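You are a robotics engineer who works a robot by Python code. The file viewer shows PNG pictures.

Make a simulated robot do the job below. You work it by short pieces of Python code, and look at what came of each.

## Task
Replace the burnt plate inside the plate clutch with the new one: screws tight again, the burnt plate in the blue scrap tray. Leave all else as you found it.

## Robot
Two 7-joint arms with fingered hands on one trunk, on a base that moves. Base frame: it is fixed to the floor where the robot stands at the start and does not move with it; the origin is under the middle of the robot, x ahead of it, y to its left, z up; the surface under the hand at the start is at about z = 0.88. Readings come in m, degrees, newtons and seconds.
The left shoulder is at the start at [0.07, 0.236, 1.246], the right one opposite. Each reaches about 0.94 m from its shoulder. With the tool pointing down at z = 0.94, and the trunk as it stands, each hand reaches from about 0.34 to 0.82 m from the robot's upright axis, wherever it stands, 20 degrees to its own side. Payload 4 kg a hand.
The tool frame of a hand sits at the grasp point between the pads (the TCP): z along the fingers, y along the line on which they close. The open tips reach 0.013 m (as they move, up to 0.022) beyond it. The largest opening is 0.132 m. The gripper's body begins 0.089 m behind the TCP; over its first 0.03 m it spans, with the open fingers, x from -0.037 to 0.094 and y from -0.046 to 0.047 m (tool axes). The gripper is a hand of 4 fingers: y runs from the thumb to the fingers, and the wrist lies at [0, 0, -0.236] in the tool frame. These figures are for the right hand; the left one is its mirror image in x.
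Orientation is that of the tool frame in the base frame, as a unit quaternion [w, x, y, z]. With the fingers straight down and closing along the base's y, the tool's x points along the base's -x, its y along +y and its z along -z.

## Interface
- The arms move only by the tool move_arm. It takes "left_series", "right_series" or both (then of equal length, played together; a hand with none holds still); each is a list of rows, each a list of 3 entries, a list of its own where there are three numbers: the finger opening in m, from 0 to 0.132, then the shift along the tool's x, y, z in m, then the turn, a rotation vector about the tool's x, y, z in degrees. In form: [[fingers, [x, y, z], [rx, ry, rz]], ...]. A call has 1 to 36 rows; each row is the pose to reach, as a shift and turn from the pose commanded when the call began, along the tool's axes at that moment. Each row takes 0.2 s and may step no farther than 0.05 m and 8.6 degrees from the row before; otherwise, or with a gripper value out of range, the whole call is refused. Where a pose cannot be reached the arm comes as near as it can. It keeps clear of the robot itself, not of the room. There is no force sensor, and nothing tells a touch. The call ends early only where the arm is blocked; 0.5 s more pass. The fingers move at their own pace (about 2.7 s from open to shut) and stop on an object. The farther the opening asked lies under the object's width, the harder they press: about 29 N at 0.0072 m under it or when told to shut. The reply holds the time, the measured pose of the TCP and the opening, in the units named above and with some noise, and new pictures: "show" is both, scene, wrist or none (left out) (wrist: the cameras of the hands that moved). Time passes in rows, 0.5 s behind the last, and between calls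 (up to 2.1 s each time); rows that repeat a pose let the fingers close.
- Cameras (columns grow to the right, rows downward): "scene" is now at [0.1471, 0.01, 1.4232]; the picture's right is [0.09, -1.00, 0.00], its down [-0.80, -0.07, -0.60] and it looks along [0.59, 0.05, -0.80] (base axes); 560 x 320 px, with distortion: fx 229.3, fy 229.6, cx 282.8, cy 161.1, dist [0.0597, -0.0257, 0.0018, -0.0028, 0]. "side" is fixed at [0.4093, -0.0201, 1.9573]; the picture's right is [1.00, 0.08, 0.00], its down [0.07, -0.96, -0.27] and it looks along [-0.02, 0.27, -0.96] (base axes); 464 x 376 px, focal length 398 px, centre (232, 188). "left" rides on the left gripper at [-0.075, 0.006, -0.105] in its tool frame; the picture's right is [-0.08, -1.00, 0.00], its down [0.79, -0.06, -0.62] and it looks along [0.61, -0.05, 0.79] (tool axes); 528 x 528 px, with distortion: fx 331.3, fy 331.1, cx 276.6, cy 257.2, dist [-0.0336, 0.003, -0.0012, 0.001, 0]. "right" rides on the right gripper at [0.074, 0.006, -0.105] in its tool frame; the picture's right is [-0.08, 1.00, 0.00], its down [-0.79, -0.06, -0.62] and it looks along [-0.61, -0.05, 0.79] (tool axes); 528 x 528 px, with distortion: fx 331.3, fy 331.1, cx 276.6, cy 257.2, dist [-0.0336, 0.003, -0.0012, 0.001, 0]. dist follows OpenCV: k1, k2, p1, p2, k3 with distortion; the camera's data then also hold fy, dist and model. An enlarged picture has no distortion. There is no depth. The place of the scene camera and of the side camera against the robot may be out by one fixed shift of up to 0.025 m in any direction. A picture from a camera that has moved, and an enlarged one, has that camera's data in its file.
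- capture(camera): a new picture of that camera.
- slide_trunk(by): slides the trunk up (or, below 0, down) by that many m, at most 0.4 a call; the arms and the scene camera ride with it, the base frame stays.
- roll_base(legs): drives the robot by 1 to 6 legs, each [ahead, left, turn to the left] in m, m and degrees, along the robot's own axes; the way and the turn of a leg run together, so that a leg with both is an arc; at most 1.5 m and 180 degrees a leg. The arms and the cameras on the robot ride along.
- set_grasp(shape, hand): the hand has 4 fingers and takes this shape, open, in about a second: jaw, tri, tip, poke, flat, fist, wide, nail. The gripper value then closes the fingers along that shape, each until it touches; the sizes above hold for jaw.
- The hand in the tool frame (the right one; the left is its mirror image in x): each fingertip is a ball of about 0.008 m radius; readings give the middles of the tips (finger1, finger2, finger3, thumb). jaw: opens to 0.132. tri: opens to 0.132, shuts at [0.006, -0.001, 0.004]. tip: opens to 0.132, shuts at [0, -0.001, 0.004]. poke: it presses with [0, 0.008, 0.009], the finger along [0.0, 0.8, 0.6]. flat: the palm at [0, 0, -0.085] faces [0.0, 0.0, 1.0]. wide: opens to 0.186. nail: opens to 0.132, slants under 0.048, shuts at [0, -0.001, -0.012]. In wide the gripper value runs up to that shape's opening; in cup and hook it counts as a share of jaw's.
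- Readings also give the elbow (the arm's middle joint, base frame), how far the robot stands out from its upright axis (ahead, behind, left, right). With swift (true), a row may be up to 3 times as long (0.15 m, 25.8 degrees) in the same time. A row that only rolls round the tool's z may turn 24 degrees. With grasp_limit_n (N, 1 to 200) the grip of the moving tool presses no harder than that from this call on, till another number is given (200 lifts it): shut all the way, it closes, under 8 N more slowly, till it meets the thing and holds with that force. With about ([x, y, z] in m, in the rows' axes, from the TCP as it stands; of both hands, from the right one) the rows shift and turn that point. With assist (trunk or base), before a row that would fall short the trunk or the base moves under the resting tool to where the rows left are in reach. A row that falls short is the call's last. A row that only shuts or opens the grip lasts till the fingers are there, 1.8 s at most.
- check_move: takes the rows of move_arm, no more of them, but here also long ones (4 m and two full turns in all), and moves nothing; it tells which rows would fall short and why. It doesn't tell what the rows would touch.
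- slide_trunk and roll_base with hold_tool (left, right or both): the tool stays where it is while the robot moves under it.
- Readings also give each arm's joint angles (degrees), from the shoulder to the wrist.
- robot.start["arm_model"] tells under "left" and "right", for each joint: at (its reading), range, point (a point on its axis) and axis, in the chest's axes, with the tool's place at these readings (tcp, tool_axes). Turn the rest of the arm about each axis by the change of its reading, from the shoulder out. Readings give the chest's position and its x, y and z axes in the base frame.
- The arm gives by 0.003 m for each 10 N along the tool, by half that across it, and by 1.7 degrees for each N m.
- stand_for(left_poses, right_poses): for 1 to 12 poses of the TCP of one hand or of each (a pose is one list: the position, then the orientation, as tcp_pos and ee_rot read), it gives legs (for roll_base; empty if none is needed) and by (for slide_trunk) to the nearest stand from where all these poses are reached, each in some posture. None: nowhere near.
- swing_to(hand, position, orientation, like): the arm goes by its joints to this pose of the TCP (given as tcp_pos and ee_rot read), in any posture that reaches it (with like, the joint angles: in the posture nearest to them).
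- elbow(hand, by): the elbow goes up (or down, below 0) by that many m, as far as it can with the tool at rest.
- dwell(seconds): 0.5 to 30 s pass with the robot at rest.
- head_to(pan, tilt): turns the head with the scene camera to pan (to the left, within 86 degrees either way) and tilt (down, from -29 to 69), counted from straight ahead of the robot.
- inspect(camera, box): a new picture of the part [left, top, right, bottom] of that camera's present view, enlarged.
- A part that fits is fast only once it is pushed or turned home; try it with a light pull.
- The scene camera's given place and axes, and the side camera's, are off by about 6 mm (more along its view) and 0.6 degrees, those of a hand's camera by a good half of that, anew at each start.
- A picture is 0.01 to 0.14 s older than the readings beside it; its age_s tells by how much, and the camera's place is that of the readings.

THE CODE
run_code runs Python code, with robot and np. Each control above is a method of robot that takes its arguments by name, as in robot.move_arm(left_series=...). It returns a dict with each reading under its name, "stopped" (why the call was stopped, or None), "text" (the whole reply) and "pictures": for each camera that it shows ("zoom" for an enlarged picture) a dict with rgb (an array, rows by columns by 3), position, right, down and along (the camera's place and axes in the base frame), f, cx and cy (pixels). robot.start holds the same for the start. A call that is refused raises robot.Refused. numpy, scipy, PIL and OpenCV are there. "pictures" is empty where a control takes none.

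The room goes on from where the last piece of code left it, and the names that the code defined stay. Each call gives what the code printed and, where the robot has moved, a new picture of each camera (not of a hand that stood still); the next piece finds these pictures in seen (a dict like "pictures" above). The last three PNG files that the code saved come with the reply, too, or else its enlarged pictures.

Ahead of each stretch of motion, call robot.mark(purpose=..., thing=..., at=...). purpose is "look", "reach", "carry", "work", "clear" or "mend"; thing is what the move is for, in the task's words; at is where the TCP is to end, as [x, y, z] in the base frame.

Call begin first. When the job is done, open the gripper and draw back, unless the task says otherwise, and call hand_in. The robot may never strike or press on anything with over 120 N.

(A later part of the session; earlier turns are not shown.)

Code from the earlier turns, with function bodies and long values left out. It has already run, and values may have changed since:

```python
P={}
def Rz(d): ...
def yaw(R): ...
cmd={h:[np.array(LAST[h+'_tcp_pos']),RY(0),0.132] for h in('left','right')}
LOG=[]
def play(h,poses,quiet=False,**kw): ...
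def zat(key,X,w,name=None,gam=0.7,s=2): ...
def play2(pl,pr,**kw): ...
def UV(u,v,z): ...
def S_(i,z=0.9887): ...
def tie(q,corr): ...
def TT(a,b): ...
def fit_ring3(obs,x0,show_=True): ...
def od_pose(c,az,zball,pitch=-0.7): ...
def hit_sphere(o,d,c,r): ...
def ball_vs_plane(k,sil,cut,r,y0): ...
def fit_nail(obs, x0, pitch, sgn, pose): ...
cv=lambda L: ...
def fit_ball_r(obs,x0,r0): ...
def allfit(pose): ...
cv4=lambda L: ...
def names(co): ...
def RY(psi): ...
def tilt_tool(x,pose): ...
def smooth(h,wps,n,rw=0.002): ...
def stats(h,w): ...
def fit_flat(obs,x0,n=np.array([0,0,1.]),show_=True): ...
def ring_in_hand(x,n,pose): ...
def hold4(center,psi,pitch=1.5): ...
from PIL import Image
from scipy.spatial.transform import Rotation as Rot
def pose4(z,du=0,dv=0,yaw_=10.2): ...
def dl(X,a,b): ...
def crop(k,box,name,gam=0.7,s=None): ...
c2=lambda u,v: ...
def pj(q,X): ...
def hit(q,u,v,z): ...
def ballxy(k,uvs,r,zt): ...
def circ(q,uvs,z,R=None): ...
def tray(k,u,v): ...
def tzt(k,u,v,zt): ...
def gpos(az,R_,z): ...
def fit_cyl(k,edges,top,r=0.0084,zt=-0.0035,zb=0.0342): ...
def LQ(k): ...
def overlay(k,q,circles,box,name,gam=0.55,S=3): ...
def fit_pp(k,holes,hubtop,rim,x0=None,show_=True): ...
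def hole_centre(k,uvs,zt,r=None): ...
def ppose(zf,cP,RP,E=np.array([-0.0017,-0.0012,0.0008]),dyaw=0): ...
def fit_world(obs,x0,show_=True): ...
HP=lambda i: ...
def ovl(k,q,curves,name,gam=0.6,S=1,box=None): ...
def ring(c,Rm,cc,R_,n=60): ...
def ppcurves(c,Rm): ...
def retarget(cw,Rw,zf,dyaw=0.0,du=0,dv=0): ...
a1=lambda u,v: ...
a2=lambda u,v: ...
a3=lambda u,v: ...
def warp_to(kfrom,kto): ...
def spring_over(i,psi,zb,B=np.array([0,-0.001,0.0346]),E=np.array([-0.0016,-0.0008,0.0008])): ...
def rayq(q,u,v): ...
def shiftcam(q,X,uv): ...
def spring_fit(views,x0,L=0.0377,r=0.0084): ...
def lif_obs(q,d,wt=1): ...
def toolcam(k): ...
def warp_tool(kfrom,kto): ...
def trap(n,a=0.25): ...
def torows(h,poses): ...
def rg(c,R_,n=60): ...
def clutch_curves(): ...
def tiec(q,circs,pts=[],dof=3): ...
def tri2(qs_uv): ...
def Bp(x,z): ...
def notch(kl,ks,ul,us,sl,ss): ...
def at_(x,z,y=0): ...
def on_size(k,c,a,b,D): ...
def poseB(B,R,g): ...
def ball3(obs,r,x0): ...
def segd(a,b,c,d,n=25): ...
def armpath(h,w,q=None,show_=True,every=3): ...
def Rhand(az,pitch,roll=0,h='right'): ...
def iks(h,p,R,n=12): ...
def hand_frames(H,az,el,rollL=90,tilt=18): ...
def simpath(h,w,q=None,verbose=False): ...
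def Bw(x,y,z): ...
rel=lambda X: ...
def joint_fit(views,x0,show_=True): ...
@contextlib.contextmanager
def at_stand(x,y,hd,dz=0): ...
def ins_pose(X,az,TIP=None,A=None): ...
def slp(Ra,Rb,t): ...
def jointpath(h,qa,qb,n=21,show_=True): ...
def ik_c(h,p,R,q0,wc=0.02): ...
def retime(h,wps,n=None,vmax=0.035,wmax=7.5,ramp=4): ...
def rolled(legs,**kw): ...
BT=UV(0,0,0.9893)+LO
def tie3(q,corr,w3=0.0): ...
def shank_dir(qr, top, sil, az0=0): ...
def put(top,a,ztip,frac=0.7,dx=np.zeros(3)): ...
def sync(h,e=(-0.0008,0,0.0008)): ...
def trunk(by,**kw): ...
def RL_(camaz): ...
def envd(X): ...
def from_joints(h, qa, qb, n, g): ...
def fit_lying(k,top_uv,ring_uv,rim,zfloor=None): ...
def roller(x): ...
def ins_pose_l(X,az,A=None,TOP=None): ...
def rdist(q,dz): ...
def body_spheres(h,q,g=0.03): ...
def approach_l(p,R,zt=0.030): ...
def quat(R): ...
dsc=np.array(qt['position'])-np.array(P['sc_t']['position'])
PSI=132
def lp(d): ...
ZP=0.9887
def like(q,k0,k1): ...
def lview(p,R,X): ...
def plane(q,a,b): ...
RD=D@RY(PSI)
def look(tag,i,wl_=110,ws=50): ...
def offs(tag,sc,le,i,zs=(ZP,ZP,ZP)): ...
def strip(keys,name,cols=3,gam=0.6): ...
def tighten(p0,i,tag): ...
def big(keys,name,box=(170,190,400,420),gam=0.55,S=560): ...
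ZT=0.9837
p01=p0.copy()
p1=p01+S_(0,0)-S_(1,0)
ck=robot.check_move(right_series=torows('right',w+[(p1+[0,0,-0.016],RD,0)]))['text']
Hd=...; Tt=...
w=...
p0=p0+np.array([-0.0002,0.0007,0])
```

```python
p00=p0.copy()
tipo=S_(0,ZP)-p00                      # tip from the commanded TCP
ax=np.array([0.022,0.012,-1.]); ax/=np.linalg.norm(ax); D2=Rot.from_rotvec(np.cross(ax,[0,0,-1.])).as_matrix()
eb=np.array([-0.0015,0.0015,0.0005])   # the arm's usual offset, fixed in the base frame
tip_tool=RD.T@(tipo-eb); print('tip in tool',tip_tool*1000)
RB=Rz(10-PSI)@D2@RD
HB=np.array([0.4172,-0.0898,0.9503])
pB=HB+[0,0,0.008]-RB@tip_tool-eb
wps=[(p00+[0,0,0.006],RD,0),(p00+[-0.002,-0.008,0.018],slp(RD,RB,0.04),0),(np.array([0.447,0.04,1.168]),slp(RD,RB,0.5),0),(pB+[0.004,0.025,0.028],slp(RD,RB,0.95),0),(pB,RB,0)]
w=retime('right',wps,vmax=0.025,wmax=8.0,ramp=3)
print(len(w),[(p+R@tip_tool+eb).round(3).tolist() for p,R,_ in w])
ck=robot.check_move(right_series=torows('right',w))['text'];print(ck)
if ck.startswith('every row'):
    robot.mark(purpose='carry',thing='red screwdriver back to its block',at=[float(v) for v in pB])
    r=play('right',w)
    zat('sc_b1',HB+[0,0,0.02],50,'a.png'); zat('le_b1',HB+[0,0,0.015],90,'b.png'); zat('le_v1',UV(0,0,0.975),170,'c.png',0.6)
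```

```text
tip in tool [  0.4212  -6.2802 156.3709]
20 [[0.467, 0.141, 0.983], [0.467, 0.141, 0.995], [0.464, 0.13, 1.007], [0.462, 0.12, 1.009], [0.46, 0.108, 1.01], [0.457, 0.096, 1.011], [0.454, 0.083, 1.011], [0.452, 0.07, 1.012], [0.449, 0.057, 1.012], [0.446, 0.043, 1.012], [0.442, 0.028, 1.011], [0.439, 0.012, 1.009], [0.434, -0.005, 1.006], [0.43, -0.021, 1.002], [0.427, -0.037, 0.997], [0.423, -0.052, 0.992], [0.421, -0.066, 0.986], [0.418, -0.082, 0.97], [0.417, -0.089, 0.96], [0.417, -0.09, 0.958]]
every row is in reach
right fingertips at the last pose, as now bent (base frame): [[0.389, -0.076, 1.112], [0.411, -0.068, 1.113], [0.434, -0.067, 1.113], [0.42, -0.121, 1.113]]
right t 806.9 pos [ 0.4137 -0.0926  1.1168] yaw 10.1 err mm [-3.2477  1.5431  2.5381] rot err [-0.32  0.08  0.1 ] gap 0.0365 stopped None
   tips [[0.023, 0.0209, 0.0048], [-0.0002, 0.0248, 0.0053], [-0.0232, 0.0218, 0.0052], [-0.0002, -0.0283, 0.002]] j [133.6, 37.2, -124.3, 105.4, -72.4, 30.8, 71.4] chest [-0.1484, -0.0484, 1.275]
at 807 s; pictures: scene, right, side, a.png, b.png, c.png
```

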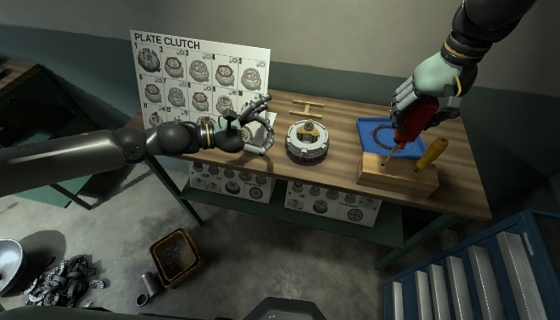

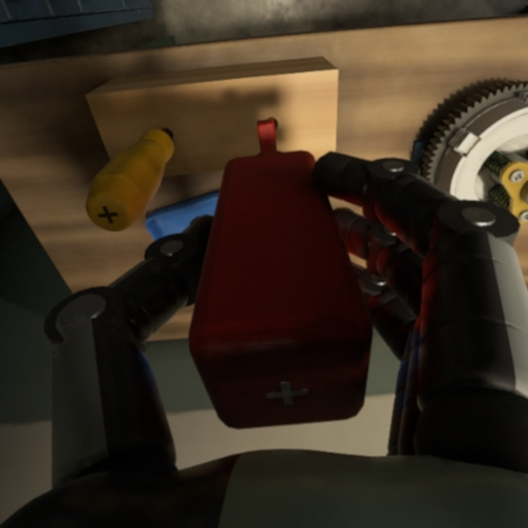

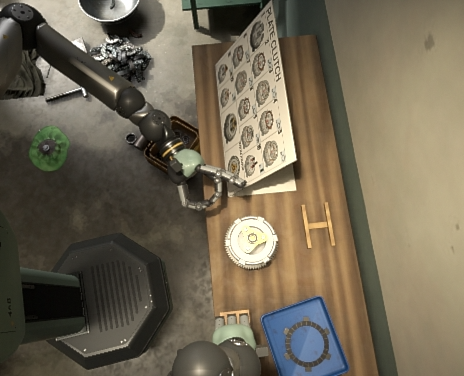

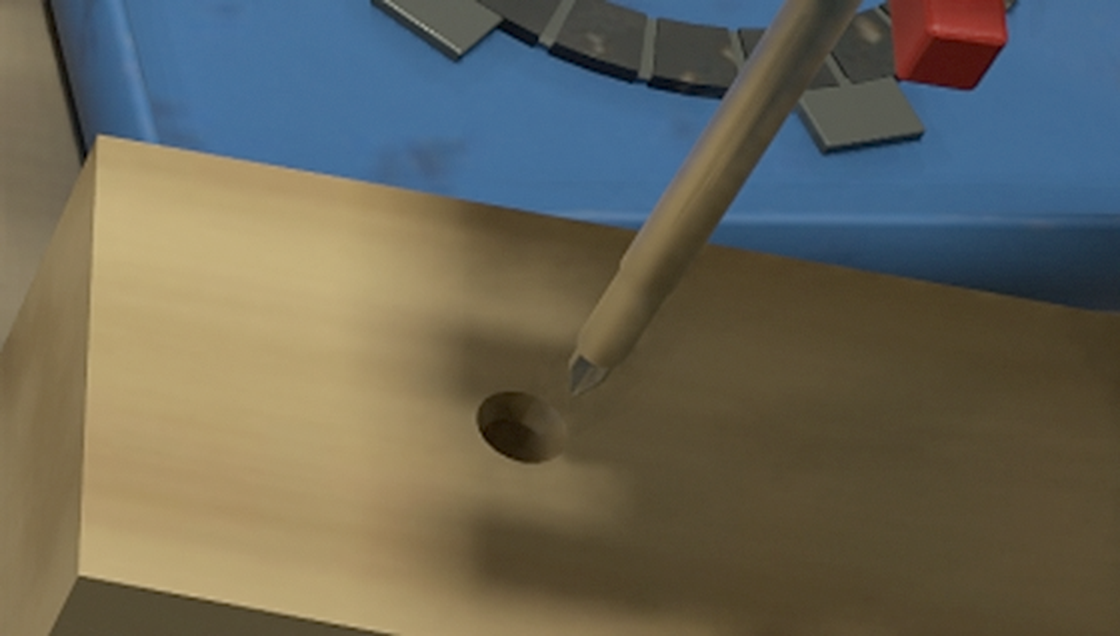

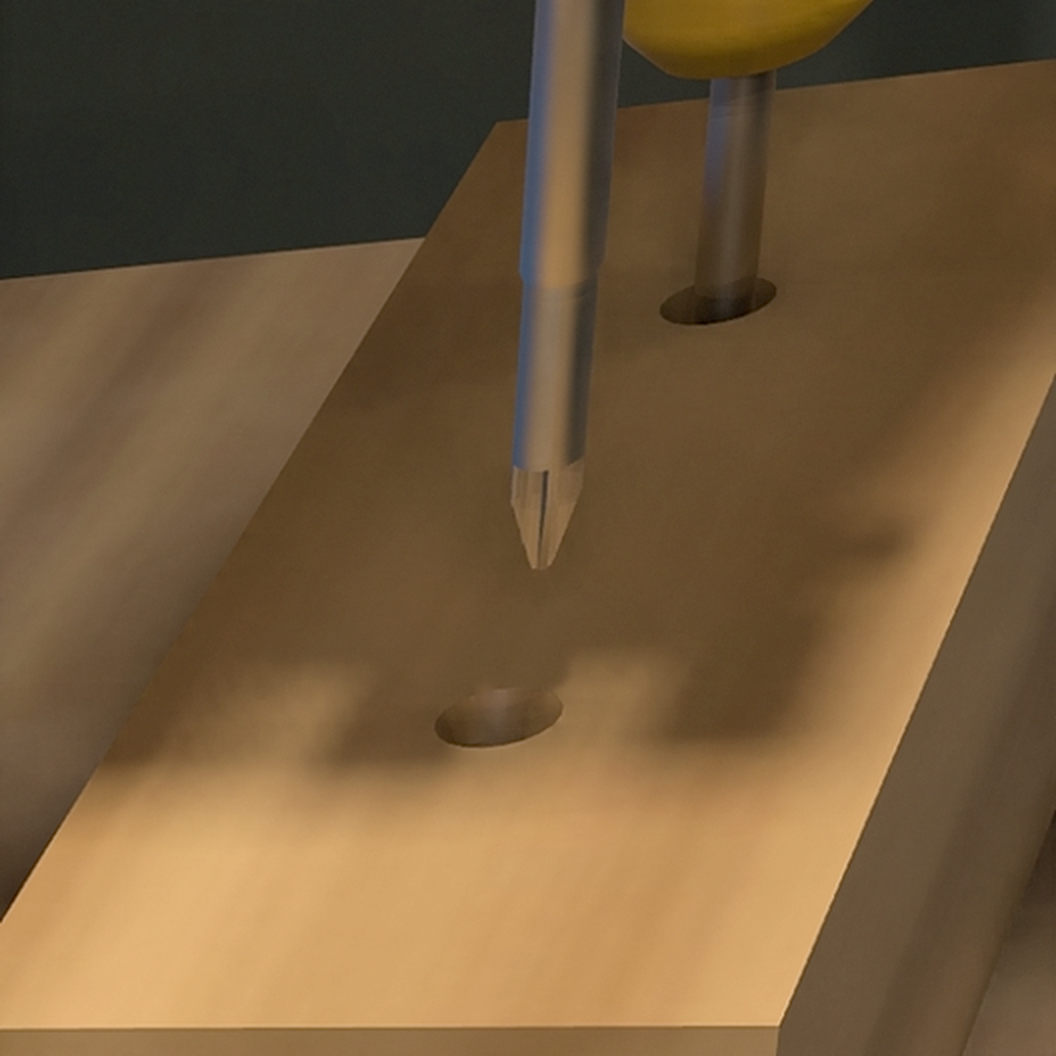

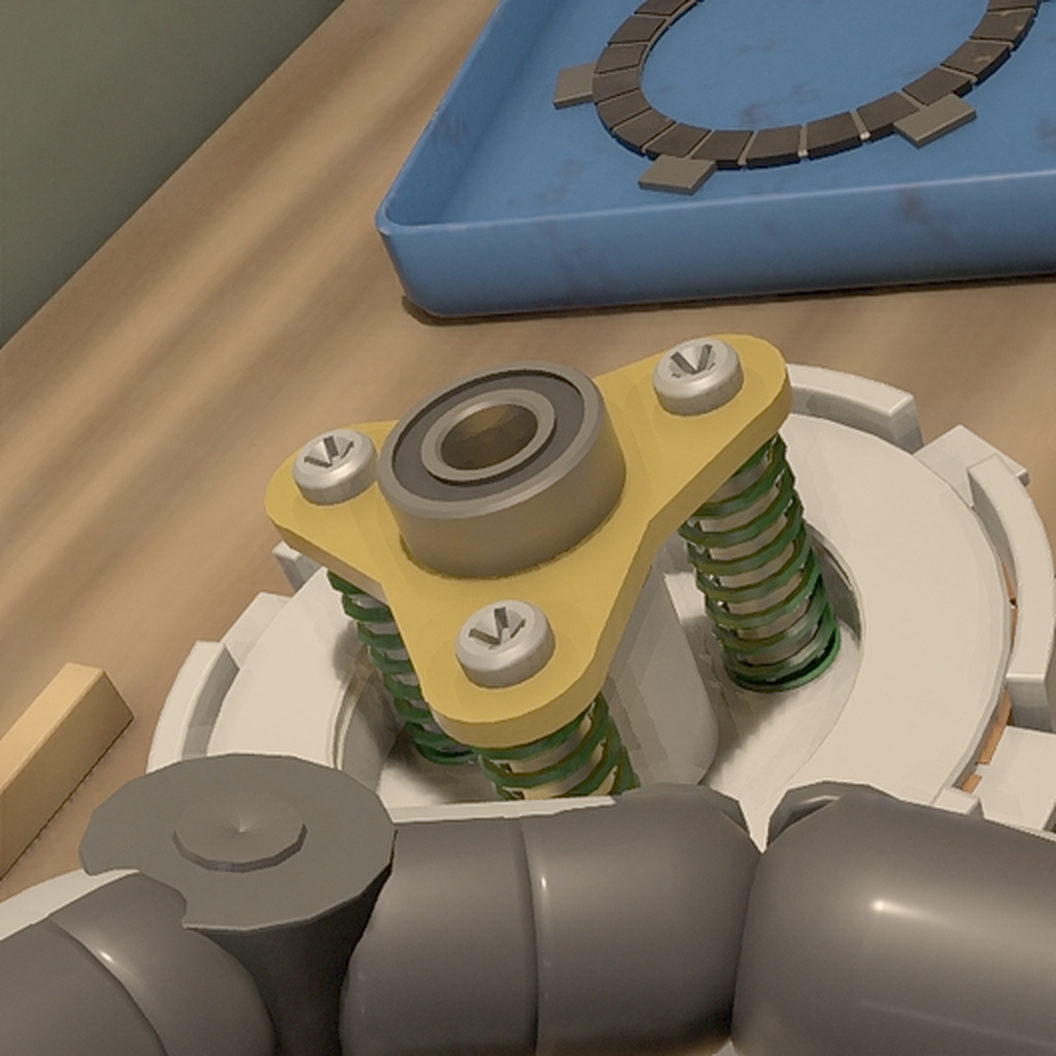

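```python
ks=list(P.keys())
for k in ks[:70]:
    p=P[k]
    if 'tcp' in p: print(k,p['tcp']['right'][0],round(yaw(p['tcp']['right'][1]),2),p.get('time_s'))
    else: print(k,end=' ')
print()
for i in (4,5,6,7,13,14,15,16,22,23,24,25,44,45):
    l,c=LOG[i]; print(i,l['time_s'],round((l['right_tcp_pos'][2]-c['right'][0][2])*1000,1),l['right_ee_rot'],l['right_joint angles'])
for l,c in LOG[-22:]:
    print(l['time_s'],round((l['right_tcp_pos'][2]-c['right'][0][2])*1000,1),l['right_ee_rot'],l['right_joint angles'])
```

```text
sc_cl si_cl le_cl sc_dr si_dr si_np sc_rh sc_lh si_all sc_np le_np ri_np ri_bl sc_tr le_sh sc_sh si_sh ri_d1 [ 0.4157 -0.0851  1.1673] 9.98 None
sc_d1 [ 0.4157 -0.0851  1.1673] 9.98 None
ri_d2 [ 0.4183 -0.0871  1.0413] 9.98 None
ri_d3 [0.1168 0.1799 0.4409] 100.46 None
ri_d4 [0.1168 0.1799 0.4408] 100.46 None
sc_d4 [0.1168 0.1799 0.4408] 100.46 None
ri_d5 [0.1168 0.1799 0.4408] 100.46 None
sc_d5 [0.1168 0.1799 0.4408] 100.46 None
ri_e1 [0.4289 0.11   1.0051] 76.03 None
sc_e1 [0.4289 0.11   1.0051] 76.03 None
le_e1 [0.4289 0.11   1.0051] 76.03 None
sc_e2 [0.425  0.156  1.1613] 9.87 None
le_e2 [0.4289 0.11   1.0051] 76.03 None
sc_e3 [0.425  0.156  1.1613] 9.87 None
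sc_e4 [0.4241 0.1575 1.1428] 9.76 None
le_e4 [0.4307 0.112  0.9779] 76.03 None
sc_e5 [0.4234 0.1576 1.1355] 9.76 None
le_e5 [0.4234 0.1576 1.1355] 9.76 None
sc_e6 [0.4218 0.1567 1.1365] 10.21 None
le_e6 [0.4303 0.1118 0.982 ] 76.1 None
le_e7 [0.4313 0.1126 0.987 ] 76.1 None
sc_e7 [0.4218 0.1567 1.1365] 10.21 None
ri_e7 [0.4313 0.1126 0.987 ] 76.1 None
le_e8 [0.422  0.1572 1.1534] 9.98 None
sc_e8 [0.422  0.1572 1.1534] 9.98 None
ri_e8 sc_e9 [0.422  0.1572 1.1534] 9.98 None
le_f1 [0.431  0.1187 0.9548] 76.83 None
sc_f1 [ 0.4987 -0.0011  1.2088] -60.1 None
sc_f2 [ 0.4987 -0.0011  1.2088] -60.1 None
le_f2 [0.4312 0.1209 0.965 ] 77.0 None
si_f2 [ 0.4987 -0.0011  1.2088] -60.1 None
le_tmp ri_tmp le_f3 [0.4322 0.1167 0.967 ] 77.0 None
ri_f3 [0.4322 0.1167 0.967 ] 77.0 None
sc_f4 [ 0.4987 -0.001   1.2088] -60.1 None
ri_f4 [0.4329 0.1228 0.9665] 77.0 None
le_f5 [0.4335 0.1197 0.959 ] 77.0 None
sc_g1 [0.4237 0.1577 1.1501] 9.76 None
le_g1 [0.4524 0.1488 0.982 ] 10.91 None
ri_g1 [0.4524 0.1488 0.982 ] 10.91 None
le_g2 [0.4213 0.1554 1.1373] 9.76 None
ri_g2 [0.4535 0.1513 0.9808] 10.91 None
le_h0 [0.4207 0.1565 1.1351] 9.29 None
le_h1 [ 0.4159 -0.0852  1.1672] 9.98 None
le_h2 [ 0.4158 -0.0851  1.1672] 9.98 None
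le_h9 [0.4203 0.1569 1.1407] 9.76 None
sc_h9 [0.4203 0.1569 1.1407] 9.76 None
le_i1 [0.63   0.0009 0.9237] -34.17 None
sc_i1 [0.63   0.0009 0.9237] -34.17 None
le_i2 [0.6338 0.0036 0.9107] -34.17 None
sc_i2 [0.6338 0.0036 0.9107] -34.17 None

4 9.7 0.7 [0.0, -0.085, 0.996, -0.002] [137.0, -13.4, -106.3, 82.7, -66.7, 48.5, 89.8]
5 10.7 1.3 [0.0, -0.085, 0.996, -0.001] [136.2, -13.1, -106.1, 83.5, -66.5, 47.4, 90.4]
6 11.6 5.8 [0.002, -0.089, 0.996, 0.001] [136.2, -13.0, -106.0, 83.6, -66.4, 47.2, 90.2]
7 18.7 -0.8 [0.0, -0.087, 0.996, -0.002] [138.1, -13.3, -105.9, 81.9, -67.8, 49.8, 88.8]
13 32.5 -0.4 [0.0, -0.085, 0.996, 0.001] [142.9, -13.5, -113.4, 87.1, -51.9, 52.5, 98.6]
14 33.6 5.9 [0.002, -0.081, 0.997, 0.002] [142.4, -13.6, -113.3, 87.1, -52.0, 51.7, 99.1]
15 35.1 8.3 [0.002, -0.084, 0.996, 0.004] [142.6, -13.6, -113.3, 86.9, -52.0, 52.0, 98.7]
16 36.7 6.8 [0.002, -0.084, 0.996, 0.004] [142.8, -13.7, -113.3, 86.5, -52.1, 52.5, 98.5]
22 47.6 8.0 [0.003, -0.084, 0.996, 0.002] [138.3, -13.7, -115.4, 79.7, -59.1, 52.1, 87.9]
23 48.7 8.0 [0.003, -0.083, 0.997, 0.002] [138.5, -13.8, -115.4, 79.4, -59.1, 52.4, 87.8]
24 49.9 8.5 [0.003, -0.083, 0.997, 0.004] [138.5, -13.8, -115.4, 79.4, -59.1, 52.5, 87.8]
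25 51.1 8.2 [0.003, -0.083, 0.997, 0.004] [138.5, -13.8, -115.4, 79.4, -59.1, 52.5, 87.8]
44 89.2 6.7 [-0.001, -0.087, 0.996, 0.001] [136.7, -6.6, -107.2, 90.3, -65.4, 46.0, 90.0]
45 90.4 7.9 [0.0, -0.086, 0.996, 0.001] [136.7, -6.5, -107.1, 90.3, -65.4, 46.0, 90.2]
766.4 1.6 [-0.001, -0.087, 0.996, 0.0] [125.3, 34.2, -126.6, 105.0, -68.0, 23.8, 74.2]
771.2 0.8 [0.005, 0.913, -0.409, 0.0] [135.8, 0.1, -135.9, 71.0, -64.3, 57.1, -48.8]
773.3 1.2 [0.006, 0.914, -0.406, 0.001] [135.9, -0.1, -136.1, 71.0, -64.2, 57.4, -49.3]
776.4 2.3 [0.015, 0.914, -0.405, -0.012] [131.5, -3.8, -134.9, 67.9, -63.6, 57.1, -46.8]
777.5 1.5 [0.015, 0.914, -0.405, -0.012] [130.8, -3.0, -133.9, 69.3, -63.3, 55.3, -45.7]
779.3 9.2 [0.013, 0.914, -0.405, -0.009] [130.2, -2.8, -133.7, 69.3, -63.0, 54.4, -45.4]
780.9 8.1 [0.013, 0.914, -0.405, -0.009] [130.0, -2.7, -133.6, 69.6, -62.9, 54.0, -45.1]
782.2 7.6 [0.013, 0.915, -0.404, -0.01] [130.0, -2.6, -133.6, 69.7, -62.8, 54.0, -45.4]
783.8 0.6 [0.016, 0.914, -0.404, -0.012] [130.2, -2.9, -133.8, 69.4, -63.0, 54.6, -45.6]
786.0 1.5 [0.016, 0.914, -0.405, -0.012] [129.3, -11.5, -136.5, 59.4, -63.4, 61.5, -45.8]
786.9 2.1 [0.016, 0.914, -0.405, -0.012] [128.7, -11.0, -135.9, 60.0, -63.3, 60.3, -45.4]
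788.6 9.2 [0.014, 0.914, -0.405, -0.01] [128.2, -10.6, -135.4, 60.5, -63.0, 59.1, -44.9]
790.0 8.7 [0.014, 0.914, -0.405, -0.01] [128.0, -10.5, -135.3, 60.6, -63.0, 58.8, -44.8]
791.2 8.4 [0.014, 0.915, -0.403, -0.01] [128.0, -10.5, -135.3, 60.7, -62.8, 58.8, -45.0]
792.7 1.6 [0.015, 0.914, -0.404, -0.012] [128.2, -10.7, -135.5, 60.6, -63.1, 59.3, -45.0]
794.8 0.9 [0.015, 0.914, -0.405, -0.011] [126.6, -13.5, -146.3, 51.2, -59.5, 68.3, -49.9]
795.8 0.3 [0.015, 0.914, -0.405, -0.011] [126.3, -12.9, -145.2, 52.2, -59.7, 66.8, -49.6]
797.7 8.5 [0.013, 0.914, -0.406, -0.01] [125.8, -12.7, -144.7, 52.3, -59.6, 65.8, -49.2]
799.2 8.2 [0.014, 0.914, -0.406, -0.01] [125.5, -12.7, -144.6, 52.3, -59.5, 65.5, -49.1]
800.4 5.9 [0.015, 0.915, -0.403, -0.011] [125.5, -12.7, -144.5, 52.4, -59.4, 65.4, -49.2]
801.8 1.8 [0.016, 0.914, -0.404, -0.01] [125.7, -12.8, -144.9, 52.4, -59.4, 66.0, -49.3]
806.9 2.5 [0.005, -0.088, 0.996, 0.026] [133.6, 37.2, -124.3, 105.4, -72.4, 30.8, 71.4]
at 807 s; pictures: none, as the robot has not moved
```

```python
qc=tie(dict(P['sc_b1'],position=np.array(P['sc_b1']['position'])+dsc),[(HB,521,427)])
ql=tie(P['le_b1'],[(HB,499,717)])
Tt,res=tri2([(qc,574,395),(ql,540,569)]); print(res,(Tt-HB)*1000)
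ax=np.cross(plane(qc,(828,0),(574,395)),plane(ql,(580,0),(540,569))); ax*=-np.sign(ax[2])/np.linalg.norm(ax); print('axis',ax)
print('hole dia',np.linalg.norm(hit(ql,435,724,HB[2])-hit(ql,563,709,HB[2]))*1000)
pc,Rc,g=cmd['right']
D=Rot.from_rotvec(0.8*np.cross(ax,[0,0,-1.])).as_matrix()
pn=HB+D@(pc-Tt); RB2=D@Rc          # tip at the hole's mouth
print(pn, pn-[0,0,0.0645])
```

```text
tie mm [ 0.54 -0.18] [ 0. -0.]
tie mm [-2.02  6.04] [-0. -0.]
[array([ 0.8, -2.7]), array([2.3, 2. ])] [-2.2529 -2.7792 11.534 ]
axis [ 0.0208  0.0145 -0.9997]
hole dia 11.072548298621157
[ 0.4217 -0.0896  1.1027] [ 0.4217 -0.0896  1.0382]
at 807 s; pictures: none, as the robot has not moved
```

```python
w=[(pc+(pn+[0,0,0.0115]-pc)*0.6+[0,0,-0.002],slp(Rc,RB2,0.6),0),(pn+[0,0,0.005],RB2,0)]+[(pn+[0,0,z],RB2,0) for z in (-0.001,-0.010,-0.022,-0.035,-0.047,-0.056,-0.062,-0.065)]
ck=robot.check_move(right_series=torows('right',w))['text'];print(ck)
if ck.startswith('every row'):
    robot.mark(purpose='carry',thing='red screwdriver back to its block',at=[float(v) for v in w[-1][0]])
    r=play('right',w)
    zat('sc_b2',np.array([0.418,-0.091,1.03]),110,'a.png'); zat('le_b2',HB+[0,0,0.025],110,'b.png')
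```

```text
every row is in reach
right fingertips at the last pose, as now bent (base frame): [[0.393, -0.072, 1.036], [0.415, -0.064, 1.036], [0.439, -0.063, 1.036], [0.425, -0.116, 1.037]]
right t 809.3 pos [ 0.4179 -0.0894  1.0403] yaw 10.2 err mm [-3.8372  0.2004  2.6186] rot err [-0.21  0.23  0.25] gap 0.0365 stopped None
   tips [[0.023, 0.0209, 0.0048], [-0.0002, 0.0248, 0.0053], [-0.0232, 0.0218, 0.0052], [-0.0002, -0.0283, 0.002]] j [125.0, 36.4, -126.5, 105.2, -66.7, 23.8, 73.1] chest [-0.1487, -0.0474, 1.2754]
at 809 s; pictures: scene, right, side, a.png, b.png
```

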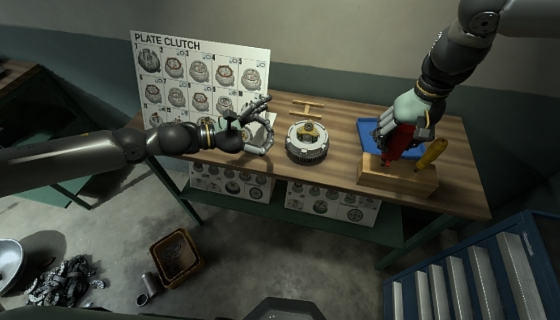

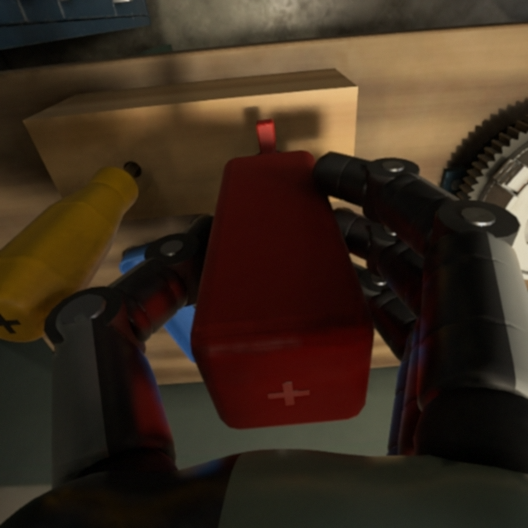

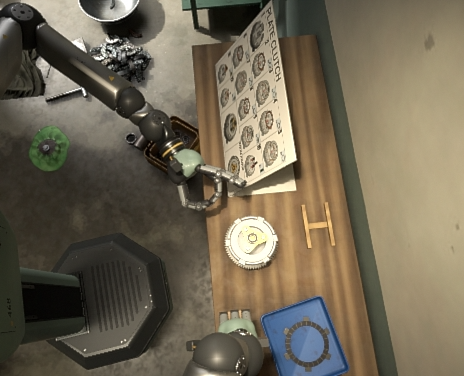

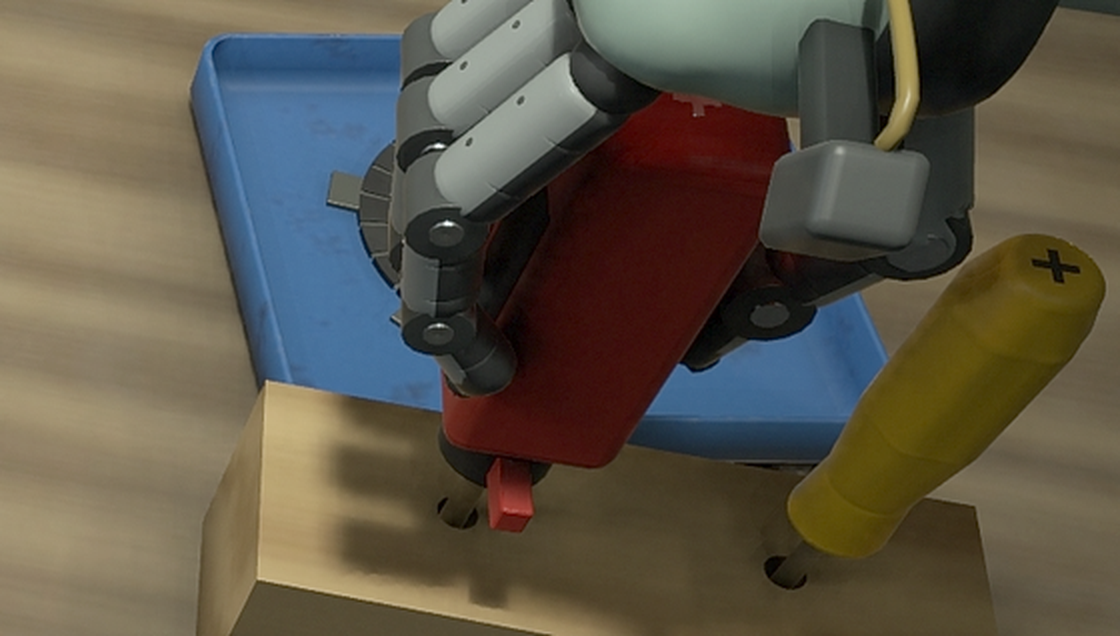

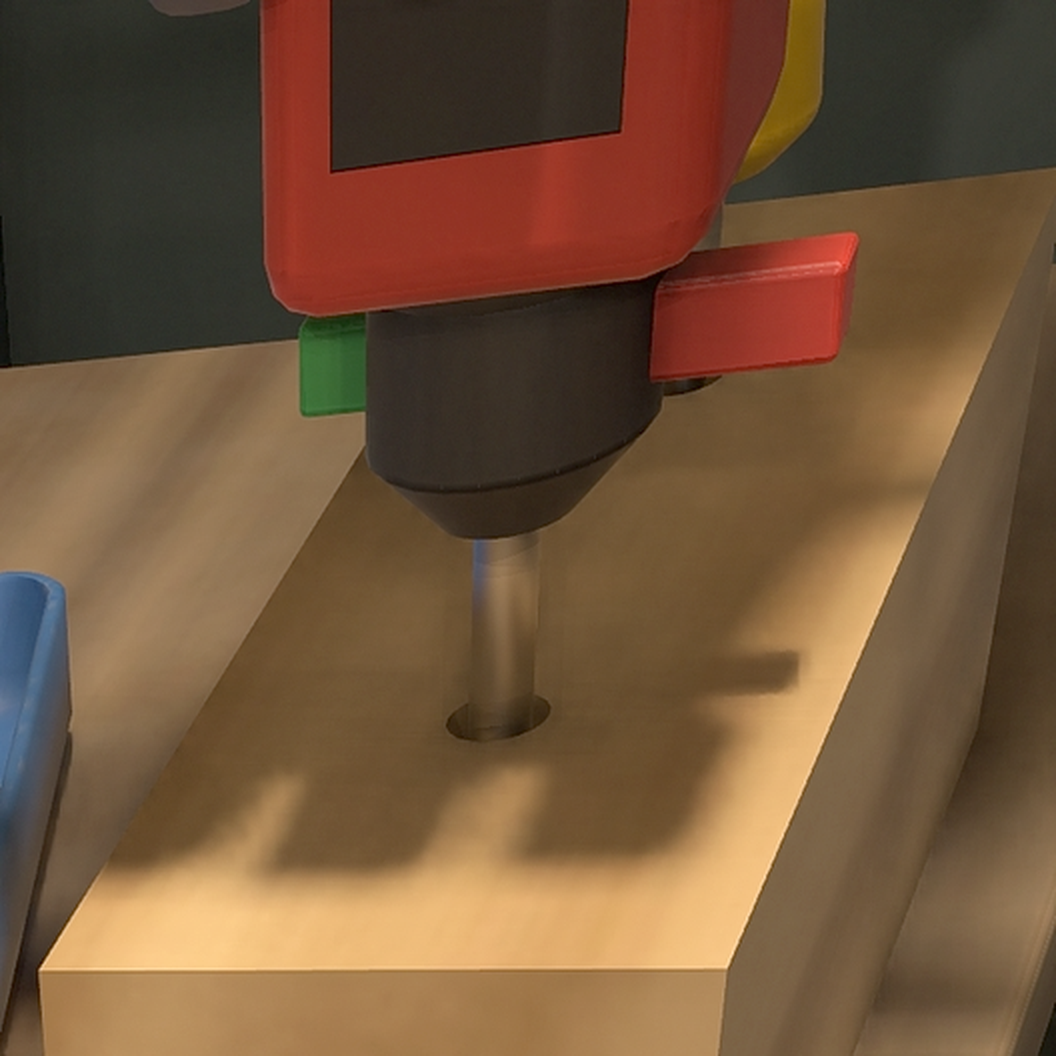

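```python
pc,Rc,g=cmd['right']; pl,Rl,gl=cmd['left']
robot.mark(purpose='clear',thing='red screwdriver',at=[float(v) for v in pc+[-0.09,-0.02,0.17]])
r=play('right',[(pc,Rc,0.054)]*2)
wr=retime('right',[(pc+[0,0.001,0.04],slp(Rc,RY(10),0.5),0.055),(pc+[-0.001,0.002,0.09],RY(10),0.058),(pc+[-0.025,-0.004,0.14],RY(10),0.075),(pc+[-0.09,-0.02,0.17],RY(10),0.10)],n=12,ramp=3)
wl=retime('left',[(pl+[-0.05,0.02,0.02],Rl,0.02),(pl+[-0.13,0.09,0.07],Rl,0.08)],n=12,ramp=3)
print(simpath('left',wl)); print([((p-pc)*1000).round(0).tolist() for p,_,_ in wr])
ck=robot.check_move(left_series=torows('left',wl),right_series=torows('right',wr))['text'];print(ck)
if ck.startswith('every row') and r['right_finger_gap']>0.05:
    r=play2(wl,wr)
    zat('sc_z1',np.array([0.418,-0.091,1.0]),140,'a.png'); zat('sc_z2',UV(0,0,0.95),70,'b.png'); zat('si_z3',UV(0,0,0.96),80,'c.png')
```

```text
right t 811.1 pos [ 0.4187 -0.0884  1.0405] yaw 10.2 err mm [-3.0372  1.2004  2.8186] rot err [-0.09  0.24  0.25] gap 0.0546 stopped None
   tips [[0.0227, 0.0354, 0.0051], [-0.0002, 0.0348, 0.0058], [-0.0233, 0.0353, 0.0052], [-0.0004, -0.0368, 0.004]] j [125.0, 36.6, -126.5, 105.3, -66.6, 23.7, 73.1] chest [-0.1488, -0.0472, 1.2754]
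{'q': array([ 66.,  96., -89., 128.,  -3.,  32., 138.]), 'e': np.float64(0.0), 'dq': 3, 'marg': 16, 'elbow': array([-0.27,  0.53,  1.28]), 'cl': {'sheet': (np.float64(0.041), 0)}}
[[0.0, 0.0, 2.0], [0.0, 0.0, 14.0], [0.0, 1.0, 37.0], [-0.0, 2.0, 62.0], [-1.0, 2.0, 86.0], [-6.0, 1.0, 110.0], [-18.0, -2.0, 131.0], [-35.0, -6.0, 148.0], [-55.0, -12.0, 161.0], [-76.0, -17.0, 168.0], [-88.0, -20.0, 170.0], [-90.0, -20.0, 170.0]]
every row is in reach
left fingertips at the last pose, as now bent (base frame): [[0.273, 0.333, 1.156], [0.208, 0.301, 1.109], [0.278, 0.35, 1.114], [0.197, 0.295, 1.105]]
right fingertips at the last pose, as now bent (base frame): [[0.301, -0.077, 1.205], [0.324, -0.073, 1.205], [0.347, -0.068, 1.205], [0.337, -0.144, 1.206]]
left t 814.6 pos [0.2113 0.2914 1.1056] yaw -52.7 err mm [-0.7 -1.6  0.6] rot err [-0.03  0.21 -0.34] gap 0.0836 stopped None
   tips [[-0.0233, 0.1001, -0.0102], [-0.0006, 0.0482, 0.0058], [0.0239, 0.1023, -0.0118], [0.0003, -0.0494, 0.0037]] j [65.7, 96.7, -87.5, 128.5, -3.1, 32.2, 138.5] chest [-0.1504, -0.0486, 1.2751]
right t 814.6 pos [ 0.3299 -0.1087  1.2102] yaw 10.2 err mm [-1.8372  0.9004  2.5186] rot err [-0.34 -0.03  0.21] gap 0.0988 stopped None
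   tips [[0.0228, 0.0576, 0.0058], [-0.0002, 0.0568, 0.0055], [-0.0226, 0.0574, 0.0068], [0.0, -0.0591, 0.0044]] j [151.7, 35.7, -124.8, 115.5, -76.5, 45.2, 77.7] chest [-0.1504, -0.0486, 1.2751]
at 815 s; pictures: scene, right, left, side, a.png, b.png, c.png
```

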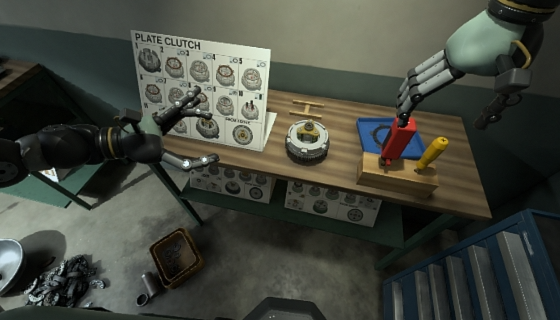

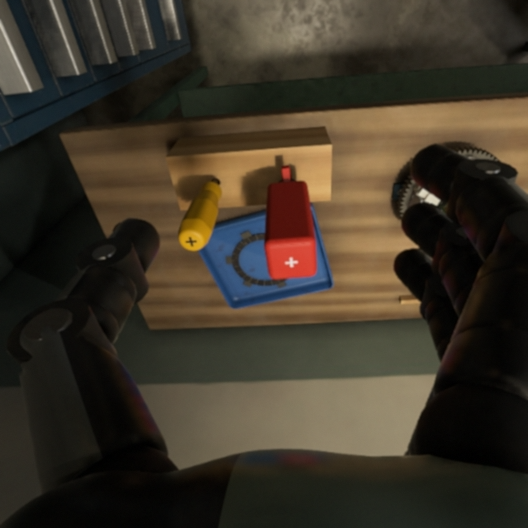

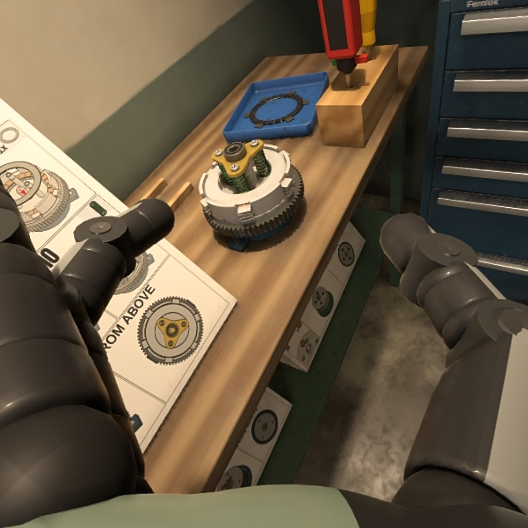

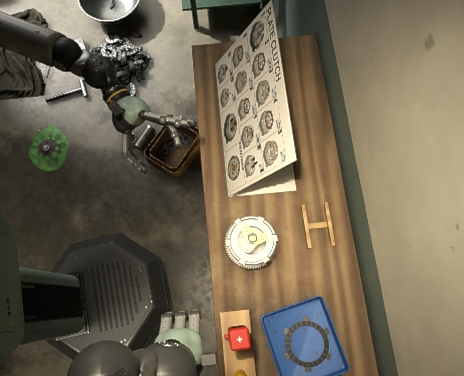

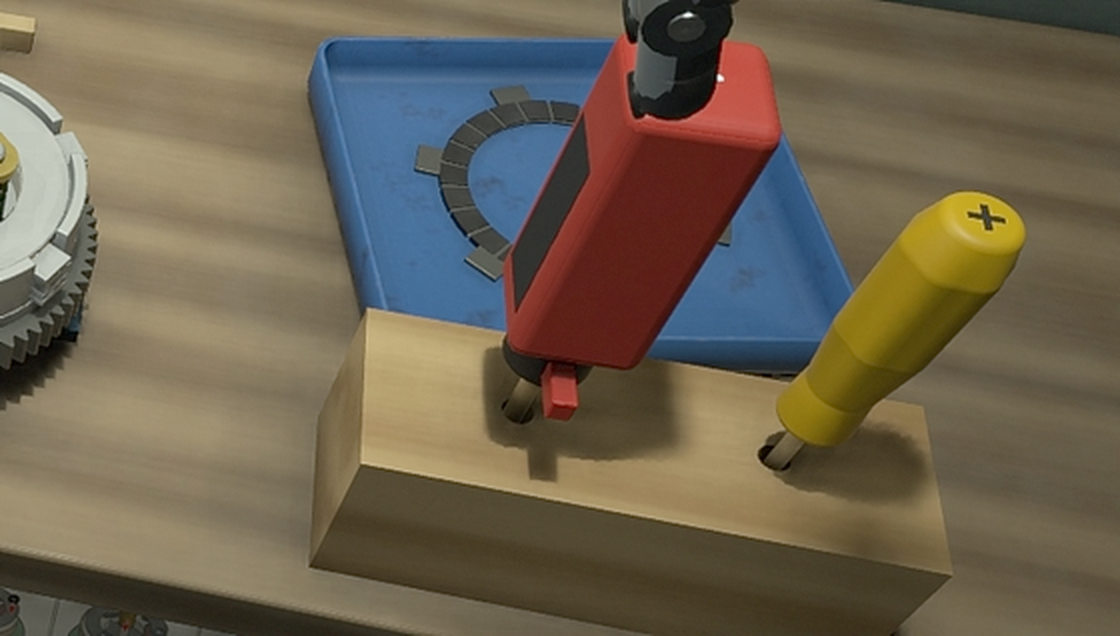

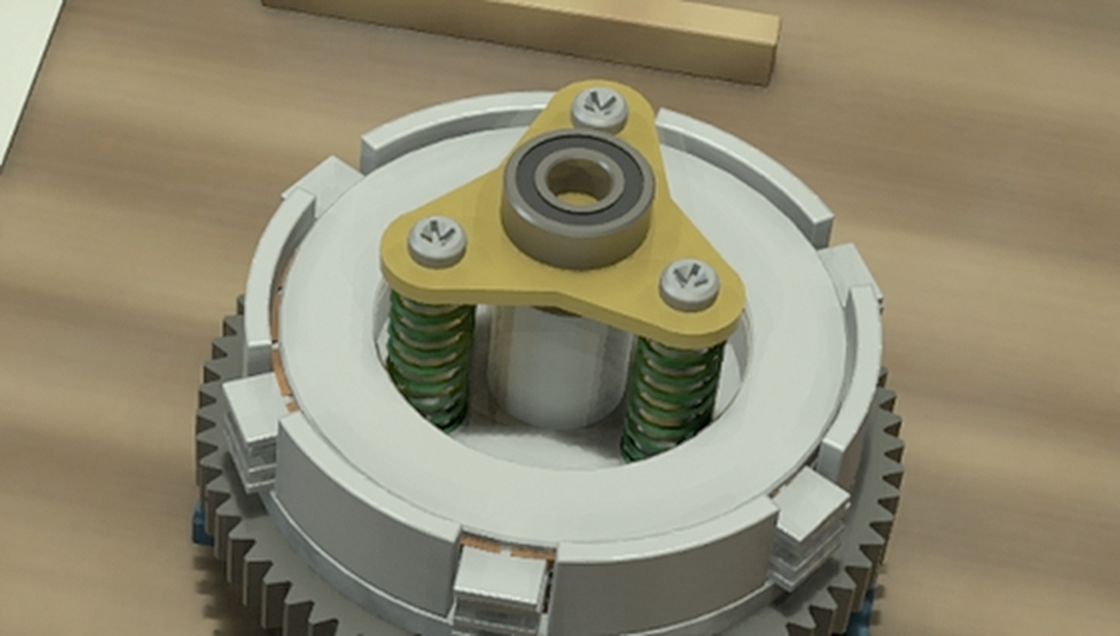

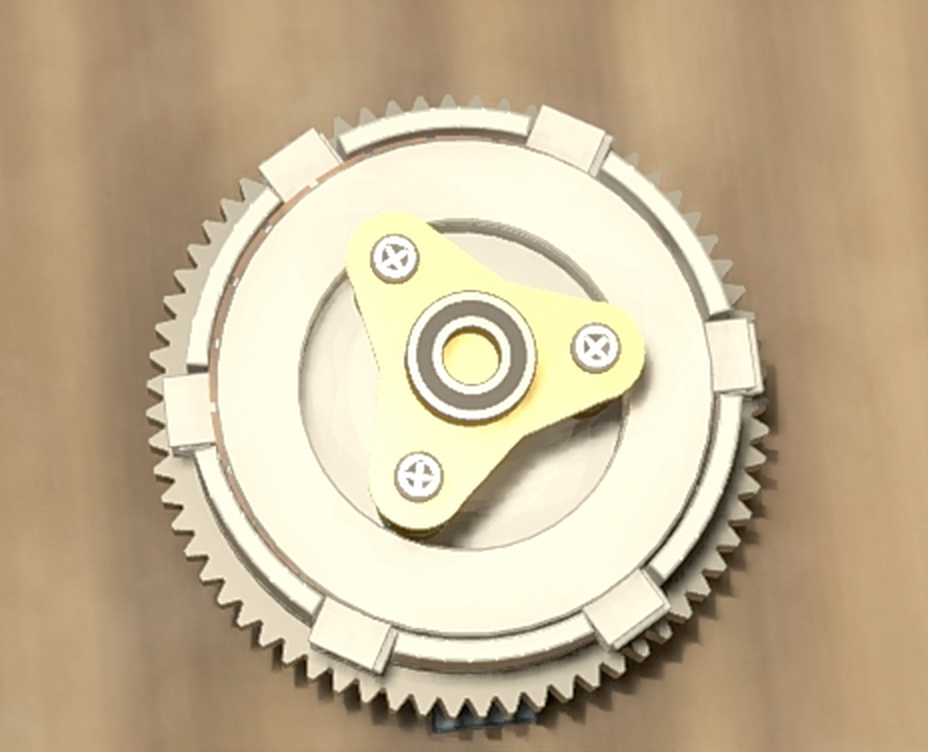

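```python
now=robot.capture(camera='side')['pictures']['side']['rgb']; st=robot.start['pictures']['side']['rgb']
Image.fromarray(np.hstack([st,now])).resize((464*4,376*2),Image.BICUBIC).save('a.png')
def up(k,h=520):
    im=Image.fromarray(P[k]['rgb']); return im.resize((int(im.width*h/im.height),h),Image.BICUBIC)
def row(ks,name):
    ims=[up(k) for k in ks]; W_=Image.new('RGB',(sum(i.width for i in ims),520)); x=0
    for i in ims: W_.paste(i,(x,0)); x+=i.width
    W_.save(name)
row(['sc_cl','sc_z2'],'b.png'); row(['sc_dr','sc_z1'],'c.png')
zat('le_z',UV(0,0,0.95),130)
qs=tie(P['si_z3'],[(BT,471,356)]); qc=tie(dict(P['sc_z2'],position=np.array(P['sc_z2']['position'])+dsc),[(BT,579,178)])
for i,(a_,b_) in enumerate([((595,347),(600,102)),((395,257),(437,233)),((419,475),(690,276))]):
    X,res=tri2([(qs,*a_),(qc,*b_)]); print(i,X,res)
```

```text
tie mm [-6.97 -8.07] [ 0. -0.]
tie mm [0.04 0.4 ] [0. 0.]
0 [0.4669 0.1402 0.9836] [array([-0.2,  0.3]), array([-0.2, -0.2])]
1 [0.4234 0.1563 0.9828] [array([-0.1,  0.7]), array([-0.6, -0.3])]
2 [0.4315 0.1105 0.9829] [array([-0.2,  0.5]), array([-0.3, -0.2])]
at 815 s; pictures: a.png, b.png, c.png
```

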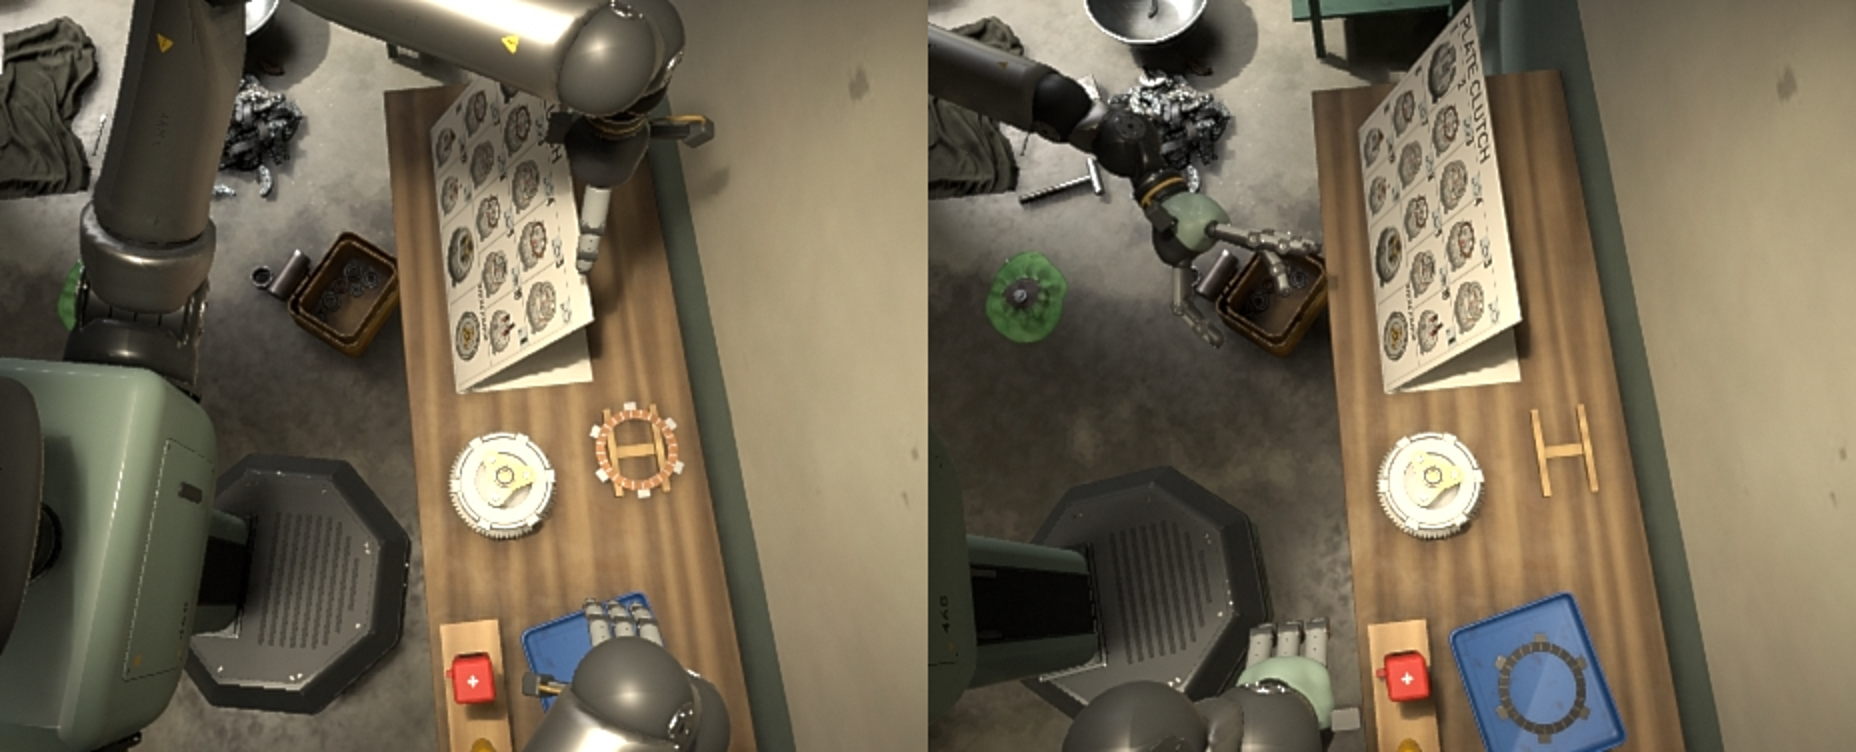

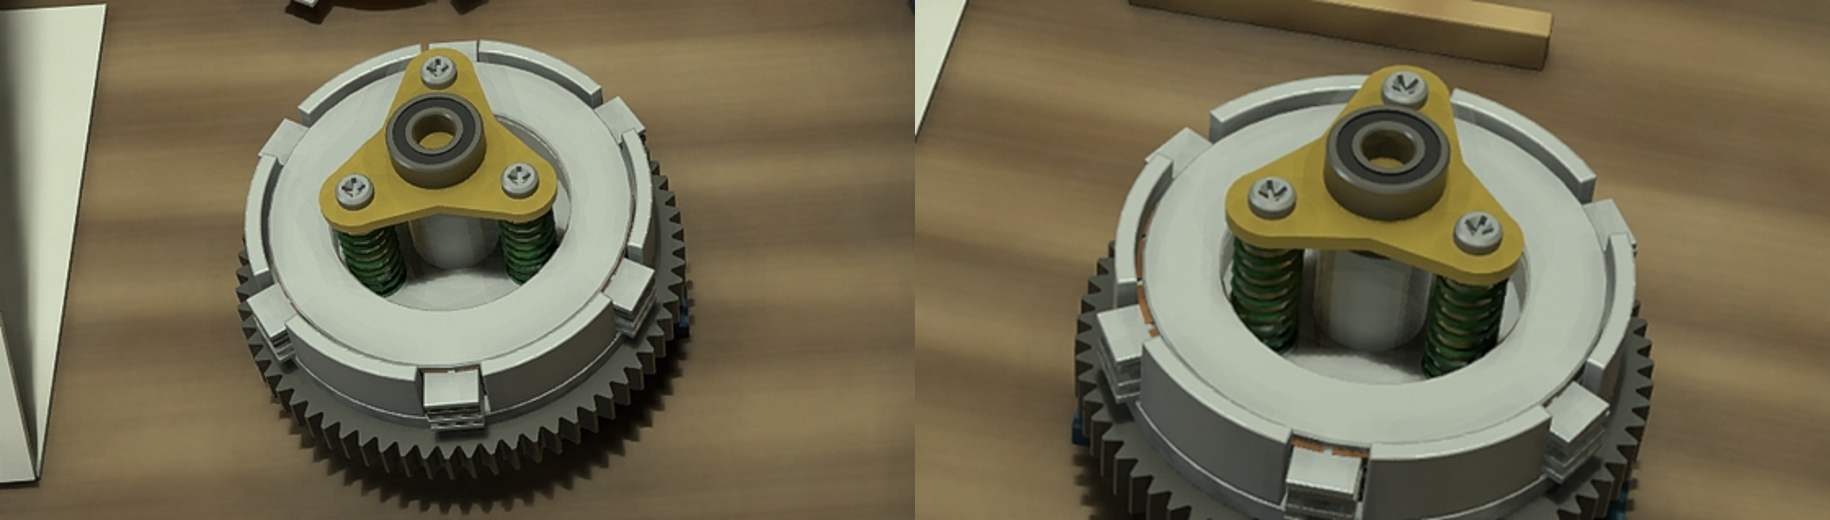

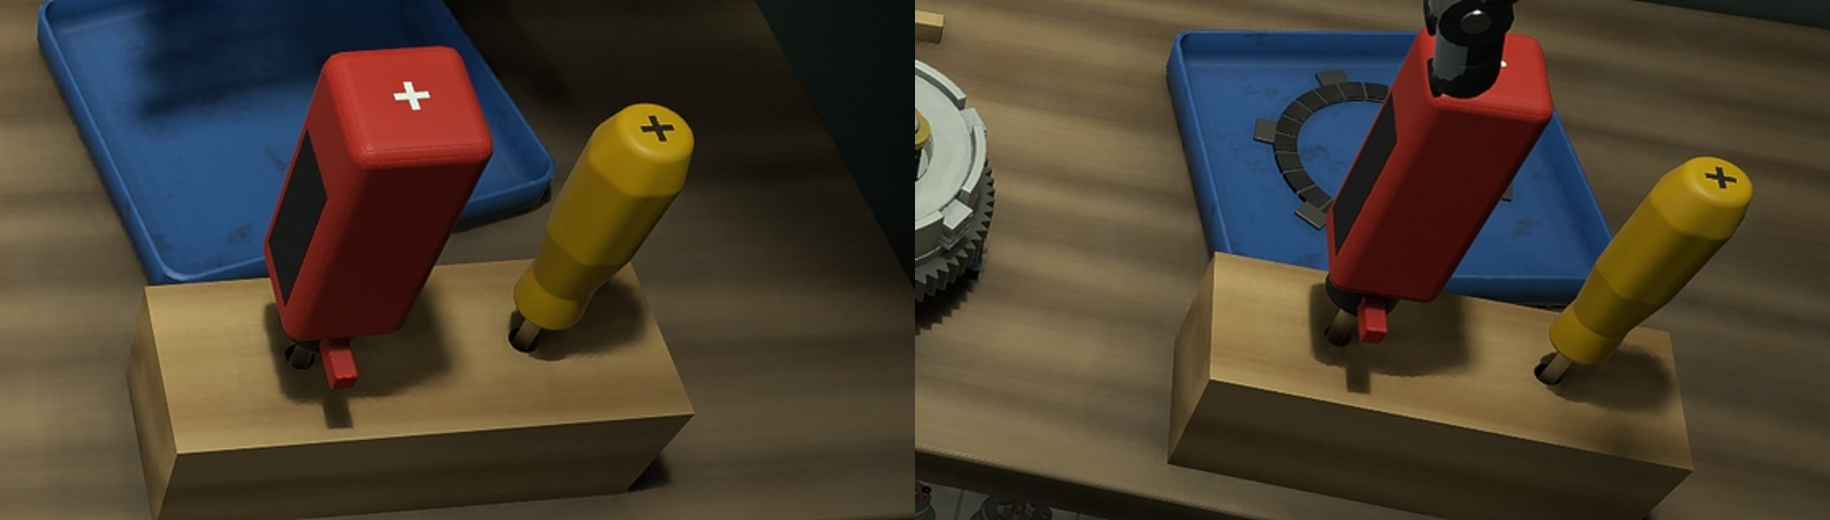

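Request:
hand_in()

```text
Handed in.
```

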